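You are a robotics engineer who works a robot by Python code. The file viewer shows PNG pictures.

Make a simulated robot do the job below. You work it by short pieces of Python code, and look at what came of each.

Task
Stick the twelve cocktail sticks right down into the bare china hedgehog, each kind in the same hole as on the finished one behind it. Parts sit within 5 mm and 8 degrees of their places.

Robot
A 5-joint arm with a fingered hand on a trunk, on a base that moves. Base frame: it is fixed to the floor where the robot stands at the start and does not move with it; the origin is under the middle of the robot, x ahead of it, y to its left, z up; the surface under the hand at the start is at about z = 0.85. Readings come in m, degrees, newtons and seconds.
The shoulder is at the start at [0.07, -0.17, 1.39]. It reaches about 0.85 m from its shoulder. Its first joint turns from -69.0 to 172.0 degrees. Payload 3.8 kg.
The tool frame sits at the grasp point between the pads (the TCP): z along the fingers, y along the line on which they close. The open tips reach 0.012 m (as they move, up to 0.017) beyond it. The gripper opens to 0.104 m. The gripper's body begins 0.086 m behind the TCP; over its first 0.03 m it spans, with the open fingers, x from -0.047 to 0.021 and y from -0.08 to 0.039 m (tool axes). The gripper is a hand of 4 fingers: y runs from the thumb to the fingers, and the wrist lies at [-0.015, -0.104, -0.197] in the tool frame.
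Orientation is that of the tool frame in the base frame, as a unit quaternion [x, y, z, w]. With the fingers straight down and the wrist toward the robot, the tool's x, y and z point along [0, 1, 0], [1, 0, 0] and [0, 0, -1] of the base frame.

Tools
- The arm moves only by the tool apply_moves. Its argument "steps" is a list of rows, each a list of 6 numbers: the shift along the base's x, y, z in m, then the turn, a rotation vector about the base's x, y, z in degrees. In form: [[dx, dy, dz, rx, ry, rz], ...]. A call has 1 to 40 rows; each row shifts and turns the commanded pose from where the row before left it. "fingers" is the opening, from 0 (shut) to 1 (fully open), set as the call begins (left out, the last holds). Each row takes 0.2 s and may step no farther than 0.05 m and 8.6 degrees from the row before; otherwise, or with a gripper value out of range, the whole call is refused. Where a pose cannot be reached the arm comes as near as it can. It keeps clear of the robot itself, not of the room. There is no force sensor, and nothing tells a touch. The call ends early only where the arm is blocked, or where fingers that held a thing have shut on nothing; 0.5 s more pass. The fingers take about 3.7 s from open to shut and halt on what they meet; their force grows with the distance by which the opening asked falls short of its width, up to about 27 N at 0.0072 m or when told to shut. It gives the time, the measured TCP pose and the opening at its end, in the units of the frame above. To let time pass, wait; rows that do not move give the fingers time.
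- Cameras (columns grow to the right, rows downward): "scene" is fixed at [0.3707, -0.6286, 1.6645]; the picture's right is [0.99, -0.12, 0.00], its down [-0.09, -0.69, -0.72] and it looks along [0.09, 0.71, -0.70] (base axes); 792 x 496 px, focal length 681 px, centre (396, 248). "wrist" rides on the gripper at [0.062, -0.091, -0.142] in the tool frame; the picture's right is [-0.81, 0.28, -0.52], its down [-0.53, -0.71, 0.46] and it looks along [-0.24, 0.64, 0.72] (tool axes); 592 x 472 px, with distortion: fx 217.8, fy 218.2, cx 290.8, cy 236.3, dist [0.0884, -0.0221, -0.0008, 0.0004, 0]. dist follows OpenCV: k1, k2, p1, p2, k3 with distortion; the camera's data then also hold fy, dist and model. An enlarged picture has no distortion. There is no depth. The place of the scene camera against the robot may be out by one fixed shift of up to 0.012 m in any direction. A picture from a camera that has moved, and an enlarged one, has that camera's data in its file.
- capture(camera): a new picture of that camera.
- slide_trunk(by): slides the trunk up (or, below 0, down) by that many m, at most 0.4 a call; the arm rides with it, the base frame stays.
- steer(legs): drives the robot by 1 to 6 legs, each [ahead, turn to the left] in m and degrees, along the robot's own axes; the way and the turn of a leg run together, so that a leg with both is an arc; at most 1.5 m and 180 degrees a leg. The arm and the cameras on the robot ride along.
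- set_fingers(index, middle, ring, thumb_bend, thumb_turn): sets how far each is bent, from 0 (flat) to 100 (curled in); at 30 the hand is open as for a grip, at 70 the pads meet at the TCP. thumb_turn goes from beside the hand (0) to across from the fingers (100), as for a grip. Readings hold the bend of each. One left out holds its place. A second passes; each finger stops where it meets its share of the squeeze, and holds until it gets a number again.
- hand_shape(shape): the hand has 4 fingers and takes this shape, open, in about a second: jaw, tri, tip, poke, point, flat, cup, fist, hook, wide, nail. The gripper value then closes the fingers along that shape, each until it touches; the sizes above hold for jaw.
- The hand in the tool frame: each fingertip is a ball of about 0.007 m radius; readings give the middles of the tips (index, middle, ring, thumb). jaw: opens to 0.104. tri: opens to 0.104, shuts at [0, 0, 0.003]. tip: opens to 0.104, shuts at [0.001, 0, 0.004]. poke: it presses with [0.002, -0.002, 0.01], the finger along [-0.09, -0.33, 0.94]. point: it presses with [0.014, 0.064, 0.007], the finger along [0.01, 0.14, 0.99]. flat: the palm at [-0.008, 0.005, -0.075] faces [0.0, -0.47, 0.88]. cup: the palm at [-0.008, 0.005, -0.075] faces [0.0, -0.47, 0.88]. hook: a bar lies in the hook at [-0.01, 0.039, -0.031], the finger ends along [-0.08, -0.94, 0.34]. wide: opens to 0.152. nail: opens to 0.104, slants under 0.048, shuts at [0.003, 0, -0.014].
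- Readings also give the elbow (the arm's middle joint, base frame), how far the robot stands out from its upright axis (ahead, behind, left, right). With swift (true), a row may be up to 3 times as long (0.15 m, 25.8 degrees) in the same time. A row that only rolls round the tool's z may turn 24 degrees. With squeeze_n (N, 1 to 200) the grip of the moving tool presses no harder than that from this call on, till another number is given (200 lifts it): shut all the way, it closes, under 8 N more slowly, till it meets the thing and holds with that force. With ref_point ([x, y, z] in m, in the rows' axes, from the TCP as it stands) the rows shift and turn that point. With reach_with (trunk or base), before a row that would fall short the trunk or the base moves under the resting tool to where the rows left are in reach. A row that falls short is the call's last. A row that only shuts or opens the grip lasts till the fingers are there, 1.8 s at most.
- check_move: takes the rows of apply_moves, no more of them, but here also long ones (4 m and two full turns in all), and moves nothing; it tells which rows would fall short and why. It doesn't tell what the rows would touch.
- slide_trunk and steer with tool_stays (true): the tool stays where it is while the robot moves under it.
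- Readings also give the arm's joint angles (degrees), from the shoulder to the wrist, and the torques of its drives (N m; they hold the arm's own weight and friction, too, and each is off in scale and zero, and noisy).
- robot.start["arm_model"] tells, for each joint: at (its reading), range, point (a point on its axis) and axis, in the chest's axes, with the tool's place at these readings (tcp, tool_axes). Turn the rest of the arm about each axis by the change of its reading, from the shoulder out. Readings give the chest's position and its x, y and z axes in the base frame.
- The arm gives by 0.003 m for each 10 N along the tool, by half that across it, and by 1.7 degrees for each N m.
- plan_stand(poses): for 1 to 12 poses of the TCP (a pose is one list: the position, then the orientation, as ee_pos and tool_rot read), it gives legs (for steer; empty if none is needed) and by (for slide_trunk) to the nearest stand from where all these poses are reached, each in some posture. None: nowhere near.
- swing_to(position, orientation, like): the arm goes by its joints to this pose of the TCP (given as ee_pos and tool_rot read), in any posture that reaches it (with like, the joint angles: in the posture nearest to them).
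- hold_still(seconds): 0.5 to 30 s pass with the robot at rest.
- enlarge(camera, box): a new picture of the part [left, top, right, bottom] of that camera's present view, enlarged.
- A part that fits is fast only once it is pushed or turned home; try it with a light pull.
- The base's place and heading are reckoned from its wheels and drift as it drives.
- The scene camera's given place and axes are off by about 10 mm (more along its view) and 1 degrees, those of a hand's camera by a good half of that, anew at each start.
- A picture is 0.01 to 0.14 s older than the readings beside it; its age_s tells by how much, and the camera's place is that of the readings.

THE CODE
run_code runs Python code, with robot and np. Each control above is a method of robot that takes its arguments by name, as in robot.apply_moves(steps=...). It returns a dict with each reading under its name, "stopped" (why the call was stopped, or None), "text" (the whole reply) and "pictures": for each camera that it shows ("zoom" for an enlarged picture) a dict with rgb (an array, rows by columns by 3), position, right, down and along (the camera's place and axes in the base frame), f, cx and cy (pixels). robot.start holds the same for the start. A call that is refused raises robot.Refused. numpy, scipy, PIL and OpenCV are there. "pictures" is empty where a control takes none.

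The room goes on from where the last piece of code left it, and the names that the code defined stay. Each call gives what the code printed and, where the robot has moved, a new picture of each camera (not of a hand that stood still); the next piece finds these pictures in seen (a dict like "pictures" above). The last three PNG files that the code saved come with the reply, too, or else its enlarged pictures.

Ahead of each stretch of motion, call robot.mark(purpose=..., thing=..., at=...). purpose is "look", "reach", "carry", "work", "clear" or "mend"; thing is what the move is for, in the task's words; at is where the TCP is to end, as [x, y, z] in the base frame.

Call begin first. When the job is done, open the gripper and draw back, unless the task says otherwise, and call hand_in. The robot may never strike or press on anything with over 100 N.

Request:
begin()

```text
The code runs in /workdir/runs/start0.
clock: 0.0
ee_pos: [0.4678, -0.3962, 1.0285]
tool_rot: [0.707, 0.707, -0.001, 0.0]
opening: 0.1037
shape: jaw
bend: [30.0, 30.0, 30.0, 30.0, 97.0]
fingertips: [[0.0055, 0.0589, 0.0033], [-0.0115, 0.0591, 0.0039], [-0.0283, 0.0587, 0.0003], [-0.0004, -0.0588, 0.0025]]
joint angles: [-53.0, 119.2, 0.0, 108.8, 0.0, -18.8, 119.2]
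joint torques: [6.8, 5.61, 0.11, -0.54, -0.02, -0.31, 0.05]
elbow: [0.2214, -0.4641, 1.4668]
trunk travel left (down, up): [-0.843, 0.097]
robot x, y, heading: [-0.0012, 0.0013, -0.1]
stands out: [0.543, 0.272, 0.309, 0.541]
chest position: [0.0005, -0.0009, 1.39]
chest axes: [[1.0, 0.0, 0.0], [0.0, 1.0, 0.0003], [0.0, -0.0003, 1.0]]
at 0 s; pictures: scene, wrist
```

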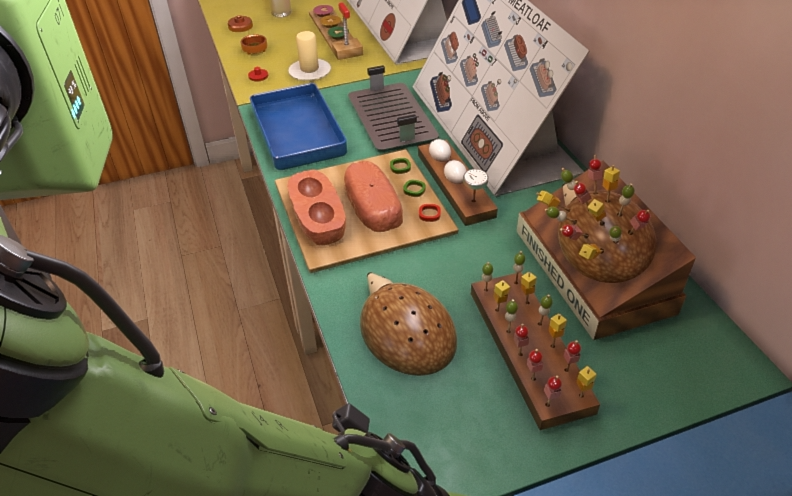

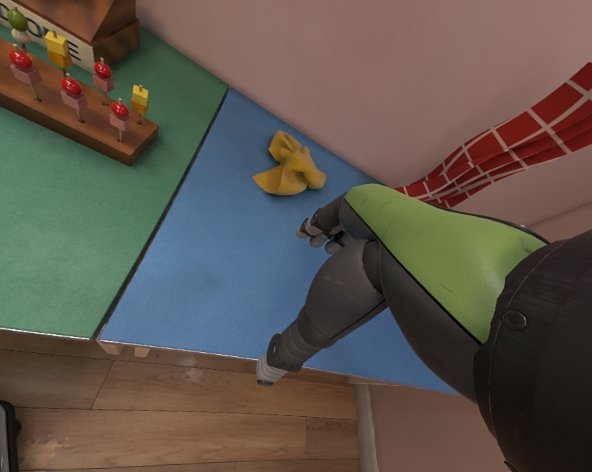

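```python
print(robot.start.keys())
print(robot.start['arm_model'])
for k,v in robot.start['pictures'].items():
    print(k,{a:b for a,b in v.items() if a!='rgb'})
z1=robot.enlarge(camera='scene',box=[340,260,480,385])
z2=robot.enlarge(camera='scene',box=[520,150,680,300])
z3=robot.enlarge(camera='scene',box=[455,240,625,435])
for z in (z1,z2,z3):
    print(z['text']); print({a:(b if a!='rgb' else b.shape) for a,b in z['pictures']['zoom'].items()})
```

```text
dict_keys(['stopped', 'text', 'clock', 'ee_pos', 'tool_rot', 'opening', 'shape', 'bend', 'fingertips', 'joint angles', 'joint torques', 'elbow', 'trunk travel left (down, up)', 'robot x, y, heading', 'stands out', 'chest position', 'chest axes', 'pictures', 'arm_model'])
{'at': [-53.0, 119.21, 0.0, 108.8, 0.0, -18.8, 119.21], 'range': [[-66.0, 170.0], [-23.0, 147.0], [0.0, 0.0], [2.0, 144.0], [0.0, 0.0], [-115.0, 115.0], [-172.0, 172.0]], 'point': [[0.0699, -0.1001, 0.0001], [0.0699, -0.1692, 0.0001], [0.1096, -0.2581, 0.0301], [0.2201, -0.4655, 0.0763], [0.2771, -0.4645, -0.0003], [0.3627, -0.4104, -0.1643], [0.3958, -0.4104, -0.2082]], 'axis': [[0.0, -1.0, 0.0003], [-0.6019, 0.0002, 0.7986], [0.0, 0.0, 0.0], [0.697, 0.4882, 0.5252], [0.0, 0.0, 0.0], [0.697, 0.4882, 0.5252], [0.6019, -0.0002, -0.7986]], 'slides': [False, False, False, False, False, False, False], 'tcp': [0.4671, -0.3954, -0.3615], 'tool_axes': [[0.0, 1.0, -0.0002], [1.0, 0.0, 0.0], [0.0, -0.0002, -1.0]]}
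scene {'position': array([ 0.3707, -0.6286,  1.6645]), 'right': array([ 0.9924, -0.1231,  0.    ]), 'down': array([-0.0859, -0.6929, -0.7159]), 'along': array([ 0.0881,  0.7104, -0.6982]), 'f': 681.4, 'cx': 396.0, 'cy': 248.0, 'age_s': 0.088}
wrist {'position': array([ 0.3768, -0.3338,  1.17  ]), 'right': array([ 0.2741, -0.8107,  0.5173]), 'down': array([-0.7141, -0.5319, -0.4551]), 'along': array([ 0.6441, -0.2447, -0.7247]), 'f': 217.8, 'cx': 290.8, 'cy': 236.3, 'fy': 218.2, 'dist': array([ 0.0884, -0.0221, -0.0008,  0.0004,  0.    ]), 'model': 'radial', 'age_s': 0.044}
3.97 times; it has an f, cx and cy of its own
{'position': array([ 0.3707, -0.6286,  1.6645]), 'right': array([ 0.9924, -0.1231,  0.    ]), 'down': array([-0.0859, -0.6929, -0.7159]), 'along': array([ 0.0881,  0.7104, -0.6982]), 'f': 2703.7, 'cx': 340.4, 'cy': -47.6, 'age_s': 0.088, 'rgb': (496, 792, 3)}
3.31 times; it has an f, cx and cy of its own
{'position': array([ 0.3707, -0.6286,  1.6645]), 'right': array([ 0.9924, -0.1231,  0.    ]), 'down': array([-0.0859, -0.6929, -0.7159]), 'along': array([ 0.0881,  0.7104, -0.6982]), 'f': 2253.1, 'cx': -278.6, 'cy': 324.1, 'age_s': 0.088, 'rgb': (496, 792, 3)}
2.54 times; it has an f, cx and cy of its own
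{'position': array([ 0.3707, -0.6286,  1.6645]), 'right': array([ 0.9924, -0.1231,  0.    ]), 'down': array([-0.0859, -0.6929, -0.7159]), 'along': array([ 0.0881,  0.7104, -0.6982]), 'f': 1733.1, 'cx': 29.7, 'cy': 20.3, 'age_s': 0.088, 'rgb': (496, 792, 3)}
at 0 s; pictures: 002_zoom.png, 003_zoom.png, 004_zoom.png
```

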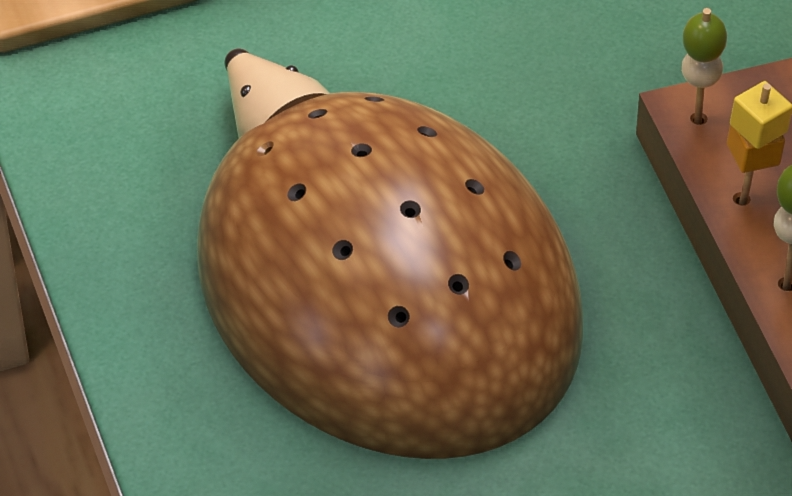

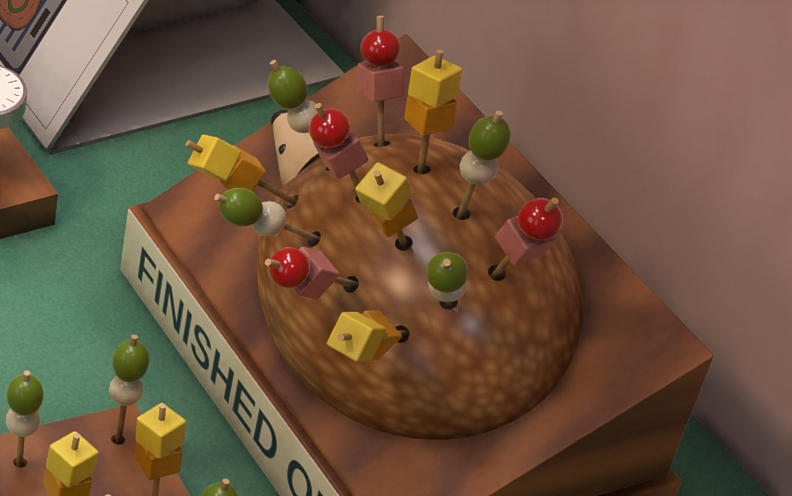

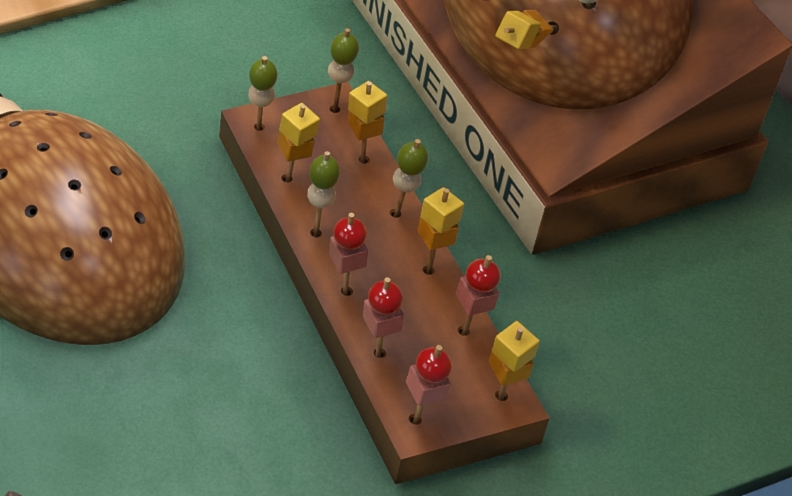

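```python
import cv2, pickle
from PIL import Image
from scipy.spatial.transform import Rotation as Rot
from scipy.optimize import least_squares
np.set_printoptions(precision=4,suppress=True,linewidth=160)
def zoom(cam,cx,cy,k=6):
    W,H=(792,496) if cam=='scene' else (592,472)
    w,h=W/k,H/k
    l=min(max(cx-w/2,0),W-w); t=min(max(cy-h/2,0),H-h)
    r=robot.enlarge(camera=cam,box=[l,t,l+w,t+h])
    return r['pictures']['zoom']
def save(img,name,s=1):
    if s!=1: img=cv2.resize(img,None,fx=s,fy=s,interpolation=cv2.INTER_CUBIC)
    Image.fromarray(img).save(name)
Z={}
Z['bare']=zoom('scene',408,315)
Z['bare2']=zoom('scene',408,340)
Z['fin1']=zoom('scene',595,195)
Z['fin2']=zoom('scene',600,245)
Z['rack1']=zoom('scene',520,285)
Z['rack2']=zoom('scene',545,340)
Z['rack3']=zoom('scene',560,392)
for k in ['bare','fin1','fin2']:
    save(Z[k]['rgb'],k+'.png',1.5); print(k,Z[k]['f'],Z[k]['cx'],Z[k]['cy'])
```

```text
bare 4088.2 324.0 -154.0
fin1 4088.2 -798.0 566.0
fin2 4088.2 -828.0 266.0
at 0 s; pictures: bare.png, fin1.png, fin2.png
```

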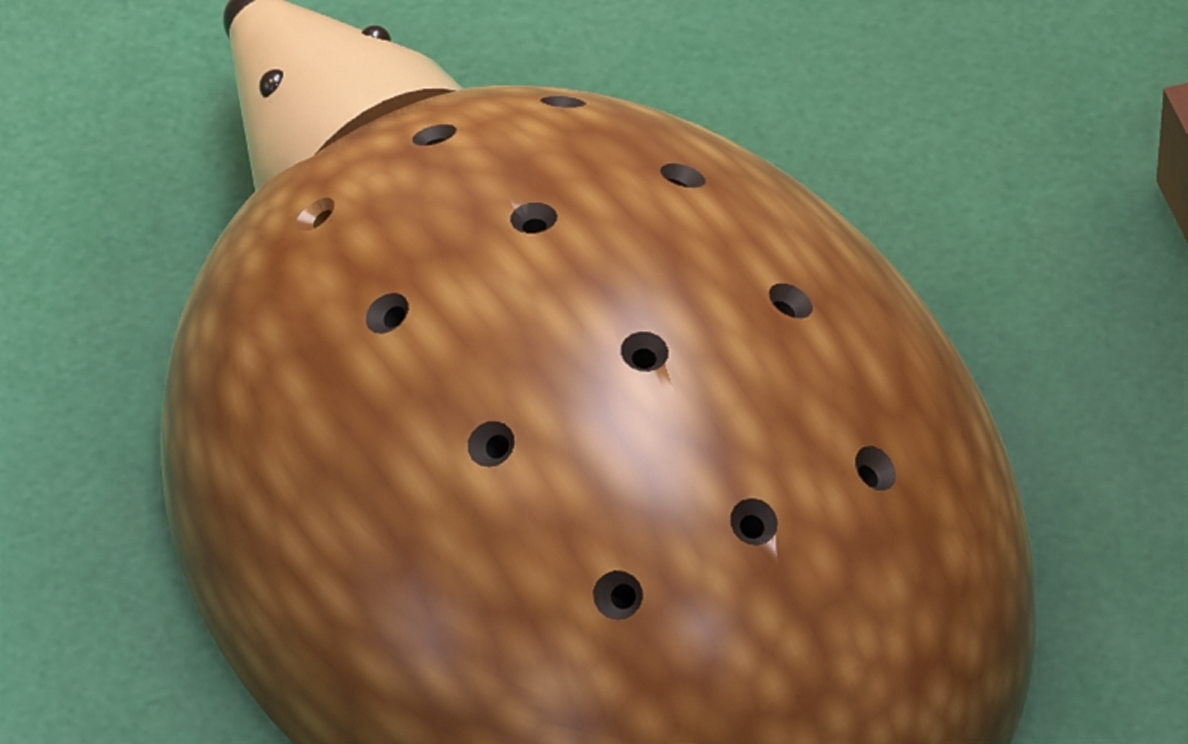

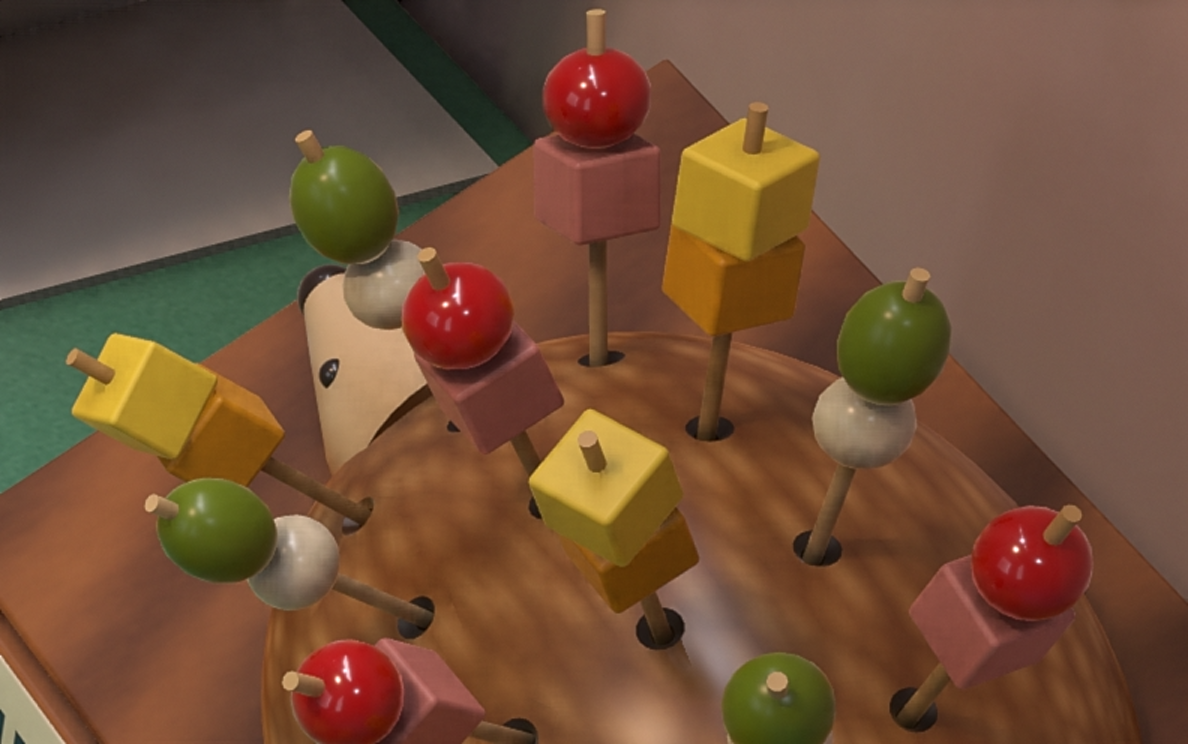

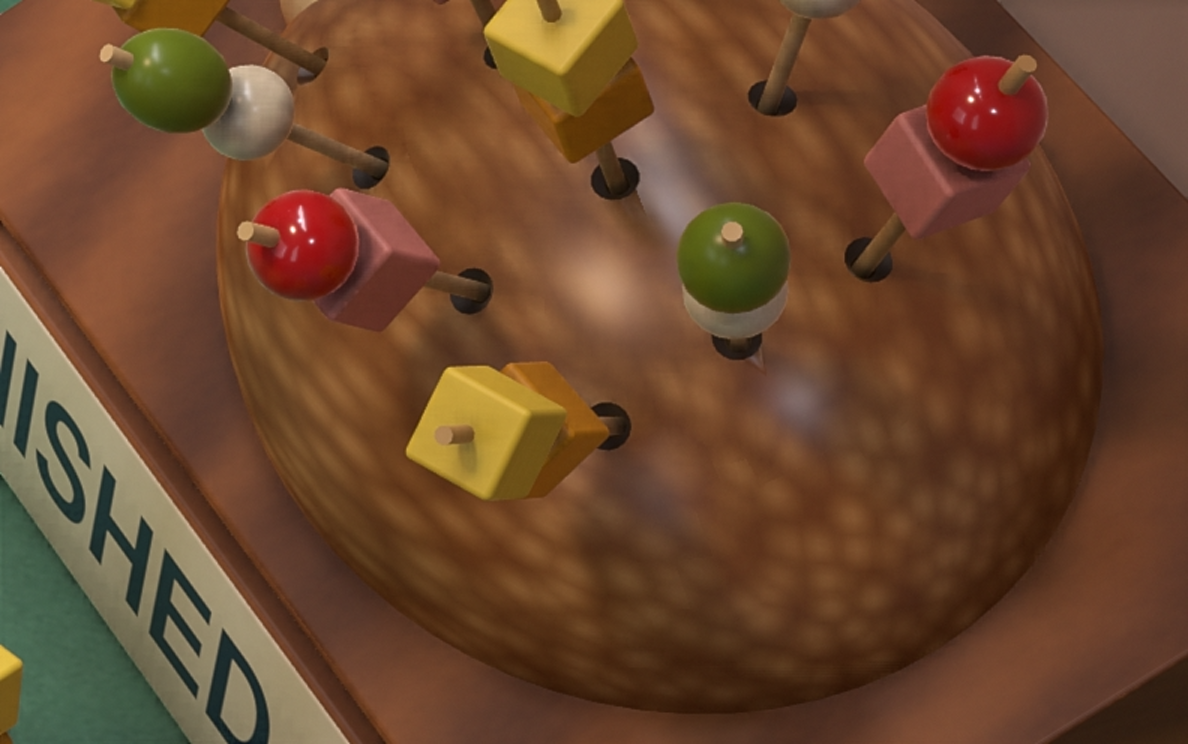

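```python
for k in ['rack1','rack2','rack3']:
    save(Z[k]['rgb'],k+'.png',1.5); print(k,Z[k]['f'],Z[k]['cx'],Z[k]['cy'])
```

```text
rack1 4088.2 -348.0 26.0
rack2 4088.2 -498.0 -304.0
rack3 4088.2 -588.0 -616.0
at 0 s; pictures: rack1.png, rack2.png, rack3.png
```

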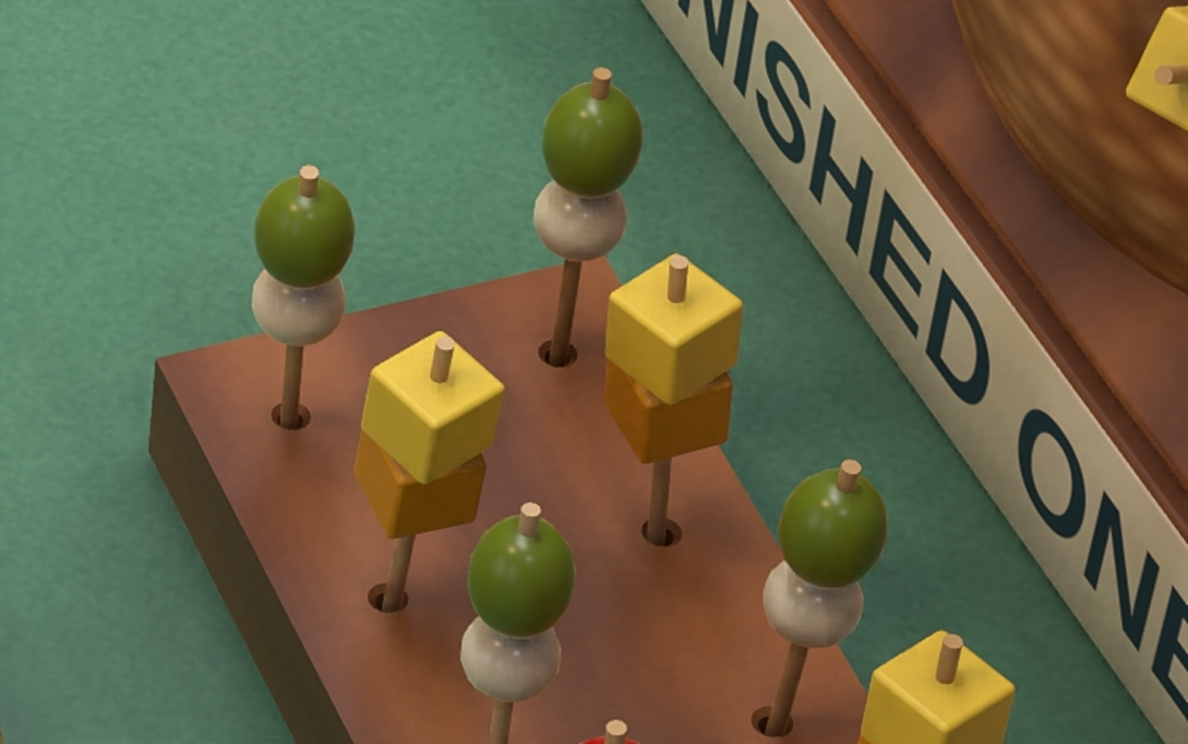

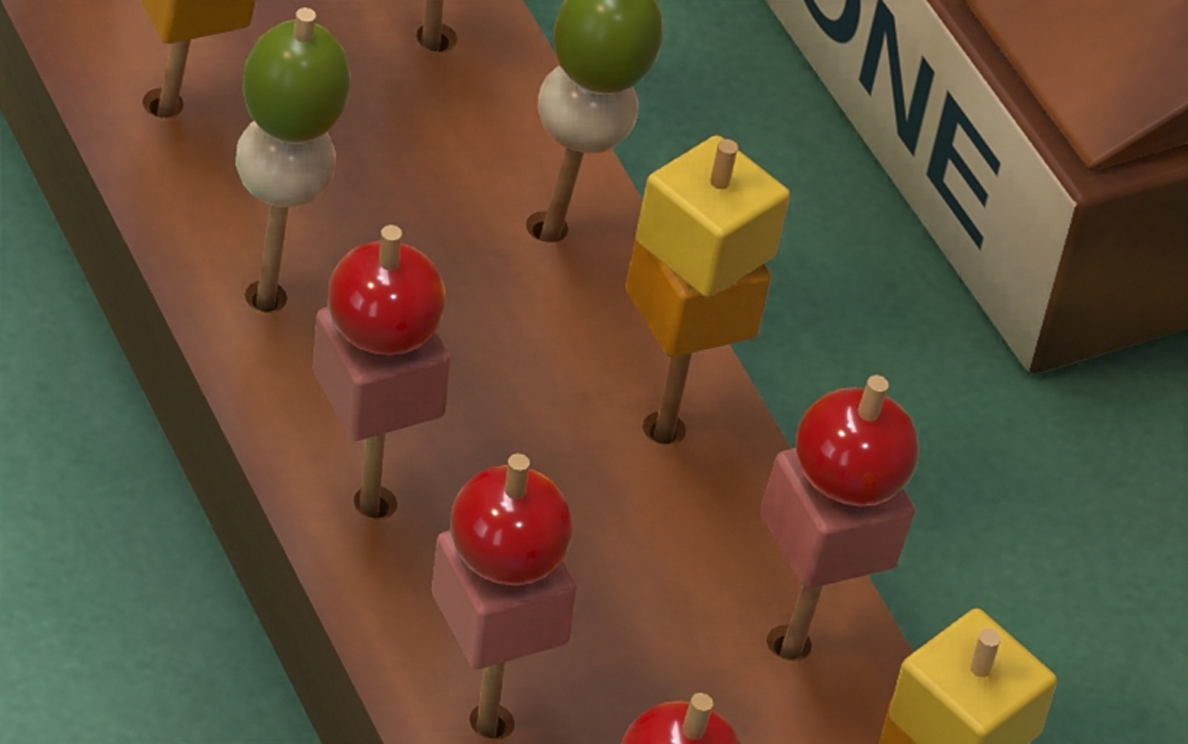

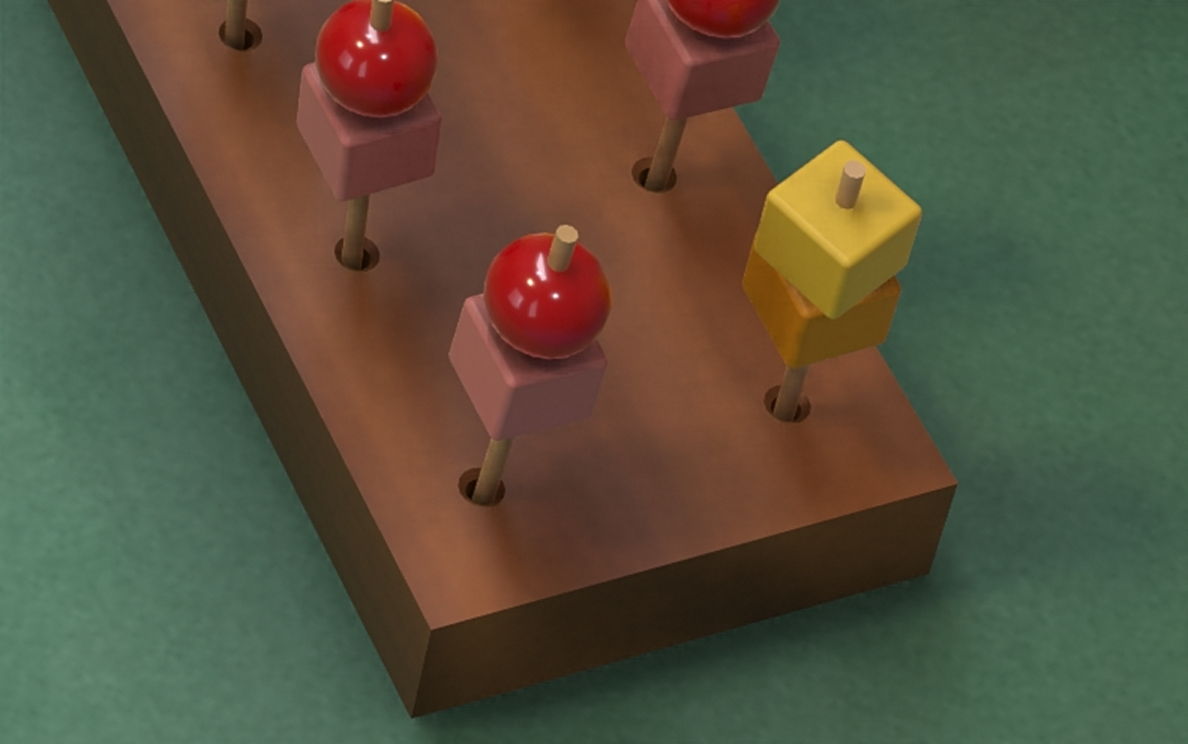

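```python
Z['w0a']=zoom('wrist',85,85,3)
Z['w0b']=zoom('wrist',320,230,5)
Z['w0c']=zoom('wrist',280,360,5)
for k in ['w0a','w0b','w0c']:
    save(Z[k]['rgb'],k+'.png',1.5); print(k,{a:(b if a!='rgb' else b.shape) for a,b in Z[k].items()})
```

```text
w0a {'position': array([ 0.3768, -0.3338,  1.17  ]), 'right': array([ 0.2741, -0.8107,  0.5173]), 'down': array([-0.7141, -0.5319, -0.4551]), 'along': array([ 0.6441, -0.2447, -0.7247]), 'f': 704.5, 'cx': 871.1, 'cy': 691.5, 'age_s': 0.044, 'rgb': (476, 592, 3)}
w0b {'position': array([ 0.3768, -0.3338,  1.17  ]), 'right': array([ 0.2741, -0.8107,  0.5173]), 'down': array([-0.7141, -0.5319, -0.4551]), 'along': array([ 0.6441, -0.2447, -0.7247]), 'f': 1101.2, 'cx': 151.4, 'cy': 269.2, 'age_s': 0.044, 'rgb': (476, 592, 3)}
w0c {'position': array([ 0.3768, -0.3338,  1.17  ]), 'right': array([ 0.2741, -0.8107,  0.5173]), 'down': array([-0.7141, -0.5319, -0.4551]), 'along': array([ 0.6441, -0.2447, -0.7247]), 'f': 1106.3, 'cx': 349.4, 'cy': -368.8, 'age_s': 0.044, 'rgb': (476, 592, 3)}
at 0 s; pictures: w0a.png, w0b.png, w0c.png
```

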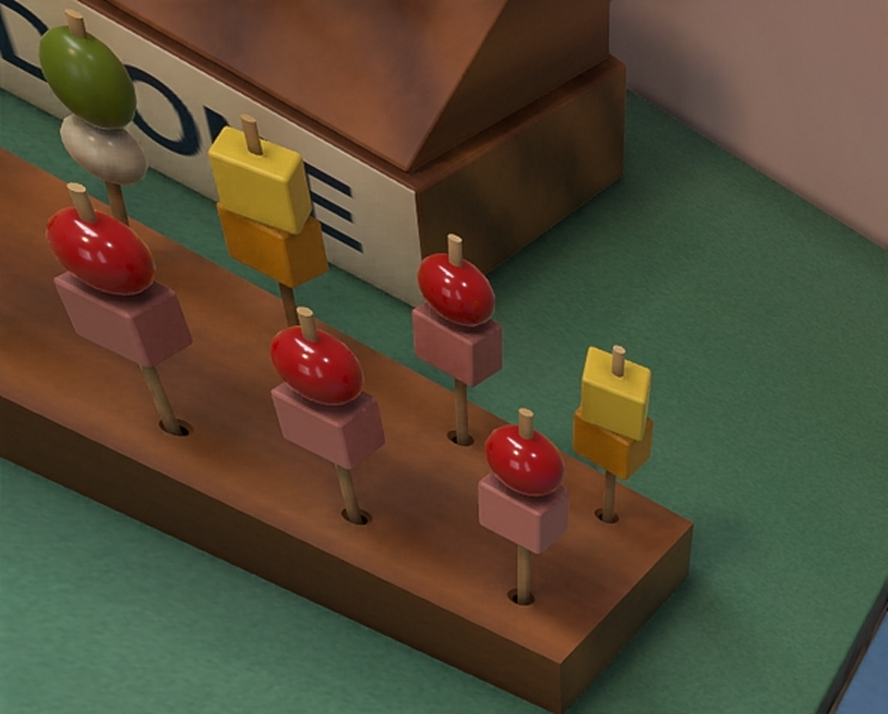

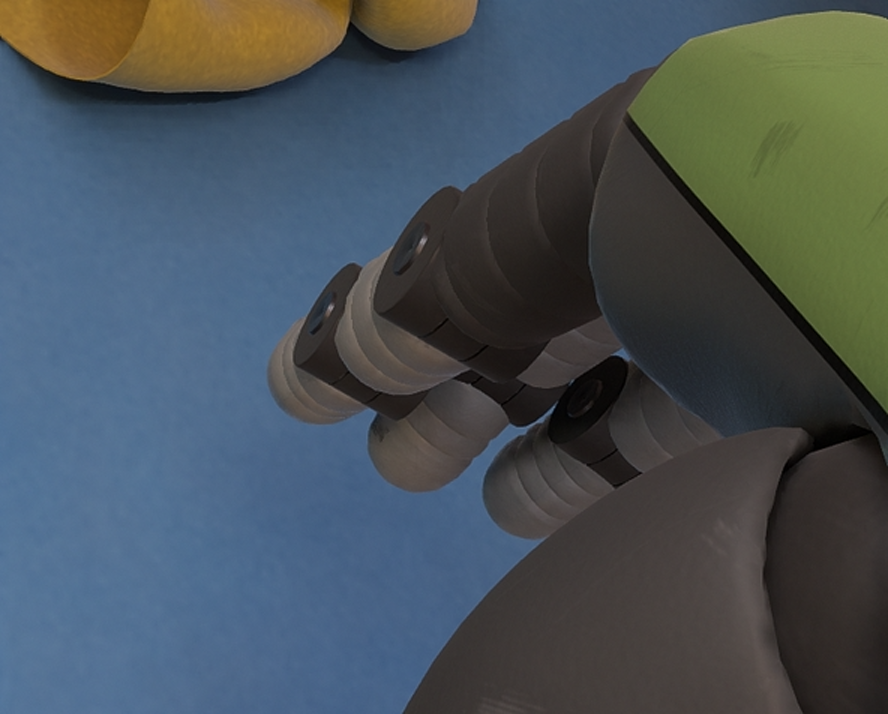

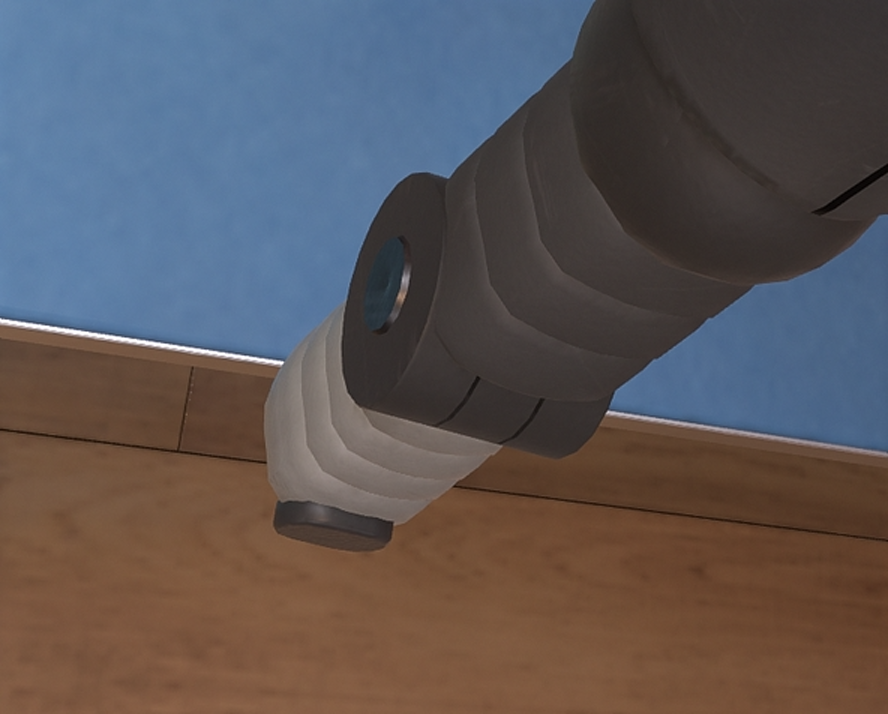

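```python
def camR(p): 
    M=np.array([p['right'],p['down'],p['along']]).T
    u,_,vt=np.linalg.svd(M); return u@vt
def nrm(p,u,v,s=1.5):
    return np.array([(u/s-p['cx'])/p['f'],(v/s-p['cy'])/p['f']])
def unit(v): v=np.asarray(v,float); return v/np.linalg.norm(v)
SC=robot.start['pictures']['scene']; W0=robot.start['pictures']['wrist']
OBS={'S':{},'W0':{}}
def add(view,z,d,s=1.5):
    OBS.setdefault(view,{})
    for k,(u,v) in d.items(): OBS[view][k]=nrm(z,u,v,s)
add('S',Z['bare'],dict(L0=(316,213),M0=(434,135),R0=(563,101.5),L1=(387.5,313),M1=(533.5,218),R1=(683,175.5),L2=(491,443.5),M2=(644.5,351.5),R2=(790.5,300.5),L3=(618,594.5),M3=(754,521.5),R3=(875,468)))
add('S',Z['rack1'],dict(hA0=(291,417),hB0=(558,353.5),hA1=(388,599),hB1=(661,532.5),tA0=(309,173),tB0=(602,75),tA1=(444,344),tB1=(678.5,264),tA2=(531,511),tB2=(850.5,468),cA0=(157,359),cA0b=(149,450)))
add('S',Z['rack2'],dict(hA2=(266,297),hB2=(547,227),hA3=(375.5,503),hB3=(664,428),hB4=(789,642),tA3=(391.5,233),tB3=(727,147.5),tA4=(518.5,462),tB4=(877,383.5)))
add('S',Z['rack3'],dict(hA4=(357,254),hA5=(481.5,486.5),hB5=(787.5,403.5),tA5=(566.5,234),tB5=(853.5,169.5),cA5=(431,629),cB5=(956,484),cA5b=(413,716),cB5b=(929,573)))
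add('W0',Z['w0a'],dict(hA3=(174,428),hA4=(356,517),hA5=(521,597),hB4=(460,438),hB5=(607,516),tA3=(76,188),tA4=(305,313),tA5=(526,413),tB2=(73,14),tB3=(248,119),tB4=(455,239),tB5=(619,349.5),cA5=(562,657),cB5=(692,523),cB5b=(689,575)))
def tri(rays):
    A=np.zeros((3,3));b=np.zeros(3)
    for o,d in rays:
        d=unit(d);M=np.eye(3)-np.outer(d,d);A+=M;b+=M@o
    p=np.linalg.solve(A,b)
    return p,[np.linalg.norm(np.cross(p-o,unit(d))) for o,d in rays]
def ray0(p,n): return np.array(p['position']),camR(p)@np.array([n[0],n[1],1])
for k in OBS['W0']:
    p,e=tri([ray0(SC,OBS['S'][k]),ray0(W0,OBS['W0'][k])]); print(k,p,np.round(e,4))
def onz(r,z): o,d=r; return o+d*(z-o[2])/d[2]
for k in OBS['S']:
    z=0.874 if k[0] in 'hc' else 0.94 if k[0]=='t' else 0.91
    print(k,onz(ray0(SC,OBS['S'][k]),z))
```

```text
hA3 [ 0.6353 -0.0234  0.8253] [0.0043 0.0043]
hA4 [ 0.6439 -0.0704  0.8249] [0.0027 0.0027]
hA5 [ 0.6512 -0.1192  0.8274] [0.0011 0.0011]
hB4 [ 0.6944 -0.0659  0.8319] [0.0025 0.0025]
hB5 [ 0.7018 -0.1138  0.8333] [0.0012 0.0012]
tA3 [ 0.6255 -0.0283  0.9044] [0.0046 0.0046]
tA4 [ 0.635  -0.0751  0.9027] [0.0032 0.0032]
tA5 [ 0.6502 -0.124   0.904 ] [0.0019 0.0019]
tB2 [0.6763 0.018  0.9084] [0.0051 0.0051]
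tB3 [ 0.683  -0.0205  0.9076] [0.0042 0.0042]
tB4 [ 0.693  -0.0708  0.9073] [0.0029 0.0029]
tB5 [ 0.6948 -0.1206  0.9078] [0.0018 0.0018]
cA5 [ 0.6348 -0.1459  0.832 ] [0.0011 0.0011]
cB5 [ 0.7225 -0.1329  0.8354] [0.001 0.001]
cB5b [ 0.724  -0.1329  0.8087] [0.0006 0.0006]
L0 [0.4254 0.039  0.91  ]
M0 [0.4466 0.0538 0.91  ]
R0 [0.4689 0.0586 0.91  ]
L1 [0.4346 0.0162 0.91  ]
M1 [0.4607 0.0335 0.91  ]
R1 [0.4864 0.0398 0.91  ]
L2 [ 0.4479 -0.0128  0.91  ]
M2 [0.4747 0.003  0.91  ]
R2 [0.4997 0.0108 0.91  ]
L3 [ 0.4637 -0.0451  0.91  ]
M3 [ 0.4868 -0.0335  0.91  ]
R3 [ 0.5074 -0.0252  0.91  ]
hA0 [0.599  0.0651 0.874 ]
hB0 [0.6487 0.074  0.874 ]
hA1 [0.6063 0.0225 0.874 ]
hB1 [0.6559 0.0313 0.874 ]
tA0 [0.5947 0.0601 0.94  ]
tB0 [0.6487 0.0767 0.94  ]
tA1 [0.6078 0.0197 0.94  ]
tB1 [0.6499 0.0323 0.94  ]
tA2 [ 0.613 -0.017  0.94 ]
tB2 [ 0.6652 -0.0144  0.94  ]
cA0 [0.5787 0.0814 0.874 ]
cA0b [0.573  0.0606 0.874 ]
hA2 [ 0.6135 -0.0202  0.874 ]
hB2 [ 0.6633 -0.0115  0.874 ]
hA3 [ 0.6208 -0.0631  0.874 ]
hB3 [ 0.6706 -0.0543  0.874 ]
hB4 [ 0.678  -0.0972  0.874 ]
tA3 [ 0.6151 -0.0613  0.94  ]
tB3 [ 0.6706 -0.0511  0.94  ]
tA4 [ 0.6226 -0.1057  0.94  ]
tB4 [ 0.6793 -0.0981  0.94  ]
hA4 [ 0.6281 -0.106   0.874 ]
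hA5 [ 0.6355 -0.1488  0.874 ]
hB5 [ 0.6854 -0.1404  0.874 ]
tA5 [ 0.637 -0.15   0.94 ]
tB5 [ 0.6809 -0.1443  0.94  ]
cA5 [ 0.6213 -0.1715  0.874 ]
cB5 [ 0.706  -0.1571  0.874 ]
cA5b [ 0.6148 -0.1851  0.874 ]
cB5b [ 0.6969 -0.1714  0.874 ]
at 0 s; pictures: none, as the robot has not moved
```

```python
add('S',Z['fin1'],dict(fL0=(356,514),fR0=(601,358),fR1=(709.5,429),fR2=(817.5,548.5),fM2=(660,628.5),fL1=(416,617),fR3=(914,709),
   gL0=(74,357),gM0=(303.5,138),gR0=(596.5,13),gL1=(154,504),gM1=(428,256),gR1=(758,108),gL2=(291.5,682),gM2=(587.5,439),gR2=(920,275.5),gR3=(1071,513.5)))
add('S',Z['fin2'],dict(fL2=(471.5,290.5),fL3=(608,426),fM3=(737,336),gL3=(444,435),gM3=(732,232)))
HN=[c+str(r) for r in range(4) for c in 'LMR']
def proj0(p,X):
    q=camR(p).T@(np.asarray(X)-p['position']); return q[:2]/q[2]
def hmodel(h,d):
    P={};D={}
    for r in range(4):
        my,mz,sx,sy,sz=h[5*r:5*r+5]; a,b,c=d[3*r:3*r+3]
        P['M%d'%r]=np.array([0,my,mz]);P['L%d'%r]=np.array([-sx,sy,sz]);P['R%d'%r]=np.array([sx,sy,sz])
        D['M%d'%r]=unit([0,a,1]);D['L%d'%r]=unit([-b,c,1]);D['R%d'%r]=unit([b,c,1])
    return P,D
def res(x):
    P,D=hmodel(x[9:29],x[29:41]);L=x[41]
    Rb=Rot.from_rotvec([0,0,x[2]]).as_matrix();tb=np.array([x[0],x[1],0.905])
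    Rf=Rot.from_euler('ZYX',x[6:9]).as_matrix();tf=x[3:6]
    r=[]
    for k in HN:
        r+=list(proj0(SC,Rb@P[k]+tb)-OBS['S'][k])
        if 'f'+k in OBS['S']: r+=list(proj0(SC,Rf@P[k]+tf)-OBS['S']['f'+k])
        r+=list(proj0(SC,Rf@(P[k]+L*D[k])+tf)-OBS['S']['g'+k])
    r+=[P['M2'][2],P['M1'][1]+P['M2'][1],x[8]*0.01]
    return np.array(r)*6000
x0=np.r_[0.468,0.015,0.3,0.8,0.1,0.97,0.2,-0.3,0,np.ravel([[y,-0.003,0.024,y,-0.008] for y in (0.045,0.015,-0.015,-0.045)]),np.ravel([[a,0.4,a] for a in (0.4,0.15,-0.15,-0.4)]),0.065]
s=least_squares(res,x0);x=s.x
print(np.sqrt(np.mean(s.fun**2)),x[:2],np.degrees(x[2]),x[3:6],np.degrees(x[6:9]),x[41])
P,D=hmodel(x[9:29],x[29:41])
for k in HN: print(k,P[k],D[k],np.degrees(np.arccos(D[k][2])).round(1),np.degrees(np.arctan(D[k][:2]/D[k][2])))
HX=x.copy()
```

```text
0.42881162591072114 [0.4684 0.0228] 24.368711502465928 [0.7624 0.0926 0.9857] [ 12.5231 -28.8283   0.2515] 0.0618008085545035
L0 [-0.0245  0.0469 -0.0135] [-0.4406  0.3683  0.8187] 35.0 [-28.289   24.2202]
M0 [ 0.      0.049  -0.0101] [0.     0.4158 0.9095] 24.6 [ 0.     24.5689]
R0 [ 0.0245  0.0469 -0.0135] [0.4406 0.3683 0.8187] 35.0 [28.289  24.2202]
L1 [-0.0287  0.016  -0.0058] [-0.465   0.1422  0.8738] 29.1 [-28.0228   9.2427]
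M1 [ 0.      0.017  -0.0004] [0.     0.1565 0.9877] 9.0 [0.     9.0056]
R1 [ 0.0287  0.016  -0.0058] [0.465  0.1422 0.8738] 29.1 [28.0228  9.2427]
L2 [-0.0288 -0.0166 -0.0055] [-0.4674 -0.0783  0.8806] 28.3 [-27.9605  -5.0798]
M2 [ 0.    -0.017  0.   ] [ 0.     -0.0859  0.9963] 4.9 [ 0.     -4.9293]
R2 [ 0.0288 -0.0166 -0.0055] [ 0.4674 -0.0783  0.8806] 28.3 [27.9605 -5.0798]
L3 [-0.0246 -0.0483 -0.0128] [-0.4419 -0.3119  0.8411] 32.7 [-27.7146 -20.3433]
M3 [ 0.     -0.0497 -0.0088] [ 0.     -0.348   0.9375] 20.4 [  0.     -20.3629]
R3 [ 0.0246 -0.0483 -0.0128] [ 0.4419 -0.3119  0.8411] 32.7 [ 27.7146 -20.3433]
at 0 s; pictures: none, as the robot has not moved
```

```python
AM=robot.start['arm_model']
JI=[0,1,3,5,6]
Q0=np.array(AM['at'])[JI]; QR=np.array(AM['range'])[JI]
JP=np.array(AM['point'])[JI]; JA=np.array([unit(a) for a in np.array(AM['axis'])[JI]])
TCP0=np.array(AM['tcp']); TR0=np.array(AM['tool_axes']).T
def rotm(a,t):
    K=np.array([[0,-a[2],a[1]],[a[2],0,-a[0]],[-a[1],a[0],0]]); return np.eye(3)+np.sin(t)*K+(1-np.cos(t))*K@K
def fk(q,full=False):
    R=np.eye(3);t=np.zeros(3);pts=[]
    for i in range(5):
        pts.append(R@JP[i]+t)
        Ri=rotm(JA[i],np.radians(q[i]-Q0[i])); ti=JP[i]-Ri@JP[i]
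        t=R@ti+t;R=R@Ri
    if full: return R@TCP0+t,R@TR0,pts
    return R@TCP0+t,R@TR0
CH=np.array(robot.start['chest position'])
def ik5(p,d,st,chest,q0,head=0,pt=np.zeros(3)):
    # tool point pt at p, tool direction st along d
    Rh=rotm([0,0,1],np.radians(head))
    def f(q):
        t,R=fk(q); return np.r_[(Rh@(t+R@pt)+chest-p)*10,Rh@R@st-d]
    s=least_squares(f,np.clip(q0,QR[:,0]+.1,QR[:,1]-.1),bounds=(QR[:,0],QR[:,1]),x_scale=50)
    t,R=fk(s.x)
    return s.x,np.linalg.norm(s.fun),Rh@R
Rb=Rot.from_rotvec([0,0,HX[2]]).as_matrix();tb=np.array([HX[0],HX[1],0.905])
TG={k:(Rb@(P[k]+0.05*D[k])+tb,-Rb@D[k]) for k in HN}
for k in ['A0','B0','A5','B5']: TG[k]=(onz(ray0(SC,OBS['S']['h'+k]),0.87)+[0,0,0.055],np.array([0,0,-1.]))
rng=np.random.default_rng(0)
for cz in (1.39,1.48,1.25):
  print('chest z',cz)
  for k,(p,d) in TG.items():
    sols=[]
    for i in range(12):
        q,e,R=ik5(p,d,np.array([0,0,1.]),np.array([0,0,cz]),rng.uniform(QR[:,0],QR[:,1]))
        if e<2e-3 and not any(np.abs(q-a).max()<2 for a,_ in sols): sols.append((q,R))
    print(k,[(np.round(q).astype(int).tolist(),'yaw %d'%np.degrees(np.arctan2(R[1,1],R[0,1]))) for q,R in sols])
```

```text
chest z 1.39
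L0 []
M0 []
R0 []
L1 []
M1 []
R1 [([39, -22, 53, -98, -51], 'yaw 73')]
L2 []
M2 [([4, -21, 108, -80, -28], 'yaw 24')]
R2 [([33, -18, 67, -96, -26], 'yaw 41')]
L3 [([-14, -14, 116, -52, 27], 'yaw -26')]
M3 [([8, -12, 104, -83, 11], 'yaw -5')]
R3 [([32, -12, 68, -95, 1], 'yaw 11')]
A0 [([27, -20, 67, -63, -31], 'yaw 35')]
B0 [([39, -19, 48, -54, -25], 'yaw 32')]
A5 [([27, -1, 74, -63, -1], 'yaw 1')]
B5 [([37, -1, 56, -56, -2], 'yaw 2')]
chest z 1.48
L0 []
M0 []
R0 []
L1 [([3, -22, 91, -98, -153], 'yaw 144')]
M1 [([39, -21, 36, -103, -135], 'yaw 154')]
R1 [([42, -20, 30, -76, -47], 'yaw 67')]
L2 [([-21, -20, 98, -18, 2], 'yaw -15')]
M2 [([1, -18, 93, -62, -23], 'yaw 19')]
R2 [([34, -16, 48, -77, -24], 'yaw 37')]
L3 [([-13, -11, 97, -36, 32], 'yaw -28')]
M3 [([6, -11, 88, -66, 14], 'yaw -8')]
R3 [([34, -11, 47, -76, 2], 'yaw 9')]
A0 [([30, -18, 45, -42, -26], 'yaw 30')]
B0 []
A5 [([28, -1, 53, -44, -1], 'yaw 1')]
B5 [([50, -1, 12, -24, -1], 'yaw 1')]
chest z 1.25
L0 []
M0 []
R0 []
L1 []
M1 []
R1 []
L2 []
M2 []
R2 []
L3 [([-6, -18, 137, -80, 19], 'yaw -20')]
M3 [([20, -14, 119, -109, 10], 'yaw -1')]
R3 []
A0 []
B0 [([43, -21, 69, -80, -26], 'yaw 36')]
A5 [([34, -1, 91, -88, -1], 'yaw 1')]
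B5 [([42, -2, 76, -81, -2], 'yaw 2')]
at 0 s; pictures: none, as the robot has not moved
```

```python
def fkJ(q):
    R=np.eye(3);t=np.zeros(3);pts=[];ax=[]
    for i in range(5):
        pts.append(R@JP[i]+t);ax.append(R@JA[i])
        Ri=rotm(JA[i],np.radians(q[i]-Q0[i])); ti=JP[i]-Ri@JP[i]
        t=R@ti+t;R=R@Ri
    return R@TCP0+t,R@TR0,np.array(pts),np.array(ax)
def ikc(p,d,st,q0,pt=np.zeros(3),it=40):
    q=np.array(q0,float)
    for i in range(it):
        t,R,pts,ax=fkJ(q); x=t+R@pt; s=R@st
        e=np.r_[(p-x)*5,d-s]; n=np.linalg.norm(e)
        if n<1e-6: break
        J=np.r_[5*np.cross(ax,x-pts).T,np.cross(ax,s).T]
        dq=np.degrees(np.linalg.solve(J.T@J+(1e-6+0.05*n*n)*np.eye(5),J.T@e))
        m=np.abs(dq).max()
        if m>25: dq*=25/m
        q=np.clip(q+dq,QR[:,0],QR[:,1])
    J=np.r_[5*np.cross(ax,x-pts).T,np.cross(ax,s).T]
    return q,n,R,np.linalg.svd(J)[1][-1]
def Rz(a): return rotm([0,0,1],np.radians(a))
seeds=[[20,10,80,-60,0],[0,40,90,-40,60],[-50,115,100,-20,115],[30,30,60,-80,120],[20,0,70,-80,-120]]
def survey(bx,by,hd,cz,st=np.array([0,0,1.]),show=True):
    out={}
    for k,(p,d) in TG.items():
        sols=[]
        for s0 in seeds:
            q,e,R,sv=ikc(Rz(-hd)@(p-[bx,by,cz]),Rz(-hd)@d,st,s0)
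            if e<1e-3 and not any(np.abs(q-a).max()<2 for a,_,_ in sols): sols.append((q,Rz(hd)@R,sv))
        out[k]=sols
        if show: print(' ',k,[(np.round(q).astype(int).tolist(),'yaw %d'%np.degrees(np.arctan2(R[1,1],R[0,1])),round(sv,2)) for q,R,sv in sols])
    return out
for hd in (10,20,30,40,55,70,90):
    for cz in (1.3,1.39,1.46):
        o=survey(0,0,hd,cz,show=False); print(hd,cz,'missing',[k for k in o if not o[k]])
```

```text
10 1.3 missing ['L0', 'M0', 'R0', 'L1', 'R1', 'R3']
10 1.39 missing ['L0', 'M0', 'L1']
10 1.46 missing ['L0', 'M0']
20 1.3 missing ['M0', 'R0', 'R1', 'R2', 'M3', 'R3']
20 1.39 missing ['M0']
20 1.46 missing ['M0']
30 1.3 missing ['M0', 'R0', 'L1', 'R1', 'R2', 'M3']
30 1.39 missing ['M3', 'R3']
30 1.46 missing []
40 1.3 missing ['L0', 'R0', 'L1', 'R1', 'L2', 'M2', 'L3', 'M3']
40 1.39 missing ['R2', 'M3', 'R3', 'A5']
40 1.46 missing ['M3', 'R3']
55 1.3 missing ['L0', 'R0', 'L1', 'M1', 'L2', 'M2', 'L3', 'M3', 'A5', 'B5']
55 1.39 missing ['L1', 'R1', 'R2', 'L3', 'M3', 'A5', 'B5']
55 1.46 missing ['R2', 'R3', 'A5', 'B5']
70 1.3 missing ['L0', 'M0', 'R0', 'L1', 'M1', 'R1', 'L2', 'M2', 'R2', 'L3', 'M3', 'A0', 'B0', 'A5', 'B5']
70 1.39 missing ['R0', 'L1', 'M1', 'R1', 'L2', 'M2', 'R2', 'L3', 'M3', 'A0', 'B0', 'A5', 'B5']
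70 1.46 missing ['M1', 'R1', 'L2', 'R2', 'M3', 'R3', 'A0', 'B0', 'A5']
90 1.3 missing ['L0', 'M0', 'R0', 'L1', 'M1', 'R1', 'L2', 'M2', 'R2', 'L3', 'M3', 'R3', 'A0', 'B0', 'A5', 'B5']
90 1.39 missing ['L0', 'M0', 'R0', 'L1', 'M1', 'R1', 'L2', 'M2', 'R2', 'L3', 'M3', 'A0', 'B0', 'A5', 'B5']
90 1.46 missing ['L0', 'M0', 'R0', 'R1', 'L2', 'M2', 'R2', 'L3', 'R3', 'A0', 'B0', 'A5', 'B5']
at 0 s; pictures: none, as the robot has not moved
```

```python
for hd,cz in ((30,1.46),):
    print(hd,cz); survey(0,0,hd,cz)
for a in (-15,-8,8,15):
    st=np.array([0,np.sin(np.radians(a)),np.cos(np.radians(a))])
    for hd in (15,22,30,40,50):
        for cz in (1.39,1.46):
            o=survey(0,0,hd,cz,st,show=False); print(a,hd,cz,'missing',[k for k in o if not o[k]])
# base corner and table edge in the wrist picture
def wn(u,v):
    K=np.array([[217.8,0,290.8],[0,218.2,236.3],[0,0,1]])
    return cv2.undistortPointsIter(np.array([[[u,v]]],float),K,W0['dist'],None,None,(3,100,1e-9))[0,0]
for u,v in ((5,330),(100,340),(250,358),(450,392)): print('table edge',onz(ray0(W0,wn(u,v)),0.85))
save(W0['rgb'],'w0.png',2)
```

```text
30 1.46
  L0 [([-28, -8, 112, -31, -52], 'yaw 65', np.float64(0.25)), ([-6, -7, 108, -97, -123], 'yaw 146', np.float64(0.27))]
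  M0 [([-1, -5, 105, -83, -55], 'yaw 76', np.float64(0.26))]
  R0 [([21, -2, 75, -95, -35], 'yaw 66', np.float64(0.4))]
  L1 [([-32, 5, 112, -17, -14], 'yaw 46', np.float64(0.43)), ([-2, -1, 107, -113, -160], 'yaw -168', np.float64(0.48))]
  M1 [([-10, 4, 113, -67, -8], 'yaw 37', np.float64(0.44))]
  R1 [([16, 4, 85, -92, -5], 'yaw 31', np.float64(0.51))]
  L2 [([-34, 18, 108, -9, 17], 'yaw 32', np.float64(0.45)), ([-4, 6, 109, -113, 168], 'yaw -135', np.float64(0.48))]
  M2 [([-13, 13, 113, -67, 30], 'yaw 8', np.float64(0.42))]
  R2 [([15, 9, 85, -94, 24], 'yaw 0', np.float64(0.52))]
  L3 [([-33, 27, 100, -1, 47], 'yaw 15', np.float64(0.31)), ([-14, 15, 113, -92, 132], 'yaw -89', np.float64(0.28))]
  M3 [([-2, 17, 104, -95, 84], 'yaw -50', np.float64(0.11)), ([10, 14, 91, -115, 112], 'yaw -89', np.float64(0.12))]
  R3 [([20, 14, 75, -102, 56], 'yaw -39', np.float64(0.36))]
  A0 [([11, 9, 82, -57, 14], 'yaw 16', np.float64(0.51))]
  B0 [([20, 9, 68, -53, 15], 'yaw 15', np.float64(0.51))]
  A5 [([4, 29, 80, -62, 55], 'yaw -20', np.float64(0.36))]
  B5 [([15, 28, 67, -57, 49], 'yaw -19', np.float64(0.4))]
-15 15 1.39 missing ['L0']
-15 15 1.46 missing []
-15 22 1.39 missing ['L0']
-15 22 1.46 missing []
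-15 30 1.39 missing []
-15 30 1.46 missing []
-15 40 1.39 missing ['M3']
-15 40 1.46 missing []
-15 50 1.39 missing ['L2', 'M2', 'A5', 'B5']
-15 50 1.46 missing []
-8 15 1.39 missing []
-8 15 1.46 missing []
-8 22 1.39 missing ['L0']
-8 22 1.46 missing []
-8 30 1.39 missing []
-8 30 1.46 missing []
-8 40 1.39 missing ['R3']
-8 40 1.46 missing []
-8 50 1.39 missing ['L2', 'M2']
-8 50 1.46 missing ['R3']
8 15 1.39 missing ['L0', 'M0']
8 15 1.46 missing ['L0', 'M0', 'R0']
8 22 1.39 missing ['L0', 'M0', 'L3', 'M3']
8 22 1.46 missing ['L0', 'M0']
8 30 1.39 missing ['L0', 'M0', 'M3', 'R3']
8 30 1.46 missing ['L0', 'M0', 'M3']
8 40 1.39 missing ['R2', 'M3', 'R3', 'A5', 'B5']
8 40 1.46 missing ['M3', 'R3', 'A5']
8 50 1.39 missing ['R1', 'M2', 'R2', 'L3', 'M3', 'R3', 'B5']
8 50 1.46 missing ['M2', 'R2', 'M3', 'R3', 'A5', 'B5']
15 15 1.39 missing ['L0', 'M0', 'R0', 'M1', 'L3', 'M3']
15 15 1.46 missing ['L0', 'M0', 'R0', 'L3', 'M3']
15 22 1.39 missing ['L0', 'M0', 'R0', 'L3', 'M3', 'R3']
15 22 1.46 missing ['L0', 'M0', 'R0', 'L3', 'M3']
15 30 1.39 missing ['L0', 'M0', 'R0', 'R2', 'L3', 'M3', 'R3', 'A5', 'B5']
15 30 1.46 missing ['L0', 'M0', 'L3', 'M3', 'R3', 'A5']
15 40 1.39 missing ['L0', 'M0', 'R0', 'R1', 'M2', 'R2', 'M3', 'R3', 'A5', 'B5']
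15 40 1.46 missing ['L0', 'M0', 'M2', 'R2', 'M3', 'R3', 'A5', 'B5']
15 50 1.39 missing ['L0', 'R0', 'R1', 'M2', 'R2', 'L3', 'R3', 'A0', 'B0', 'A5', 'B5']
15 50 1.46 missing ['L0', 'M2', 'R2', 'M3', 'R3', 'A0', 'B0', 'A5', 'B5']
table edge [ 0.3827 -0.2239  0.85  ]
table edge [ 0.3996 -0.2897  0.85  ]
table edge [ 0.4384 -0.4495  0.85  ]
table edge [ 0.5439 -0.8837  0.85  ]
at 0 s; pictures: w0.png
```

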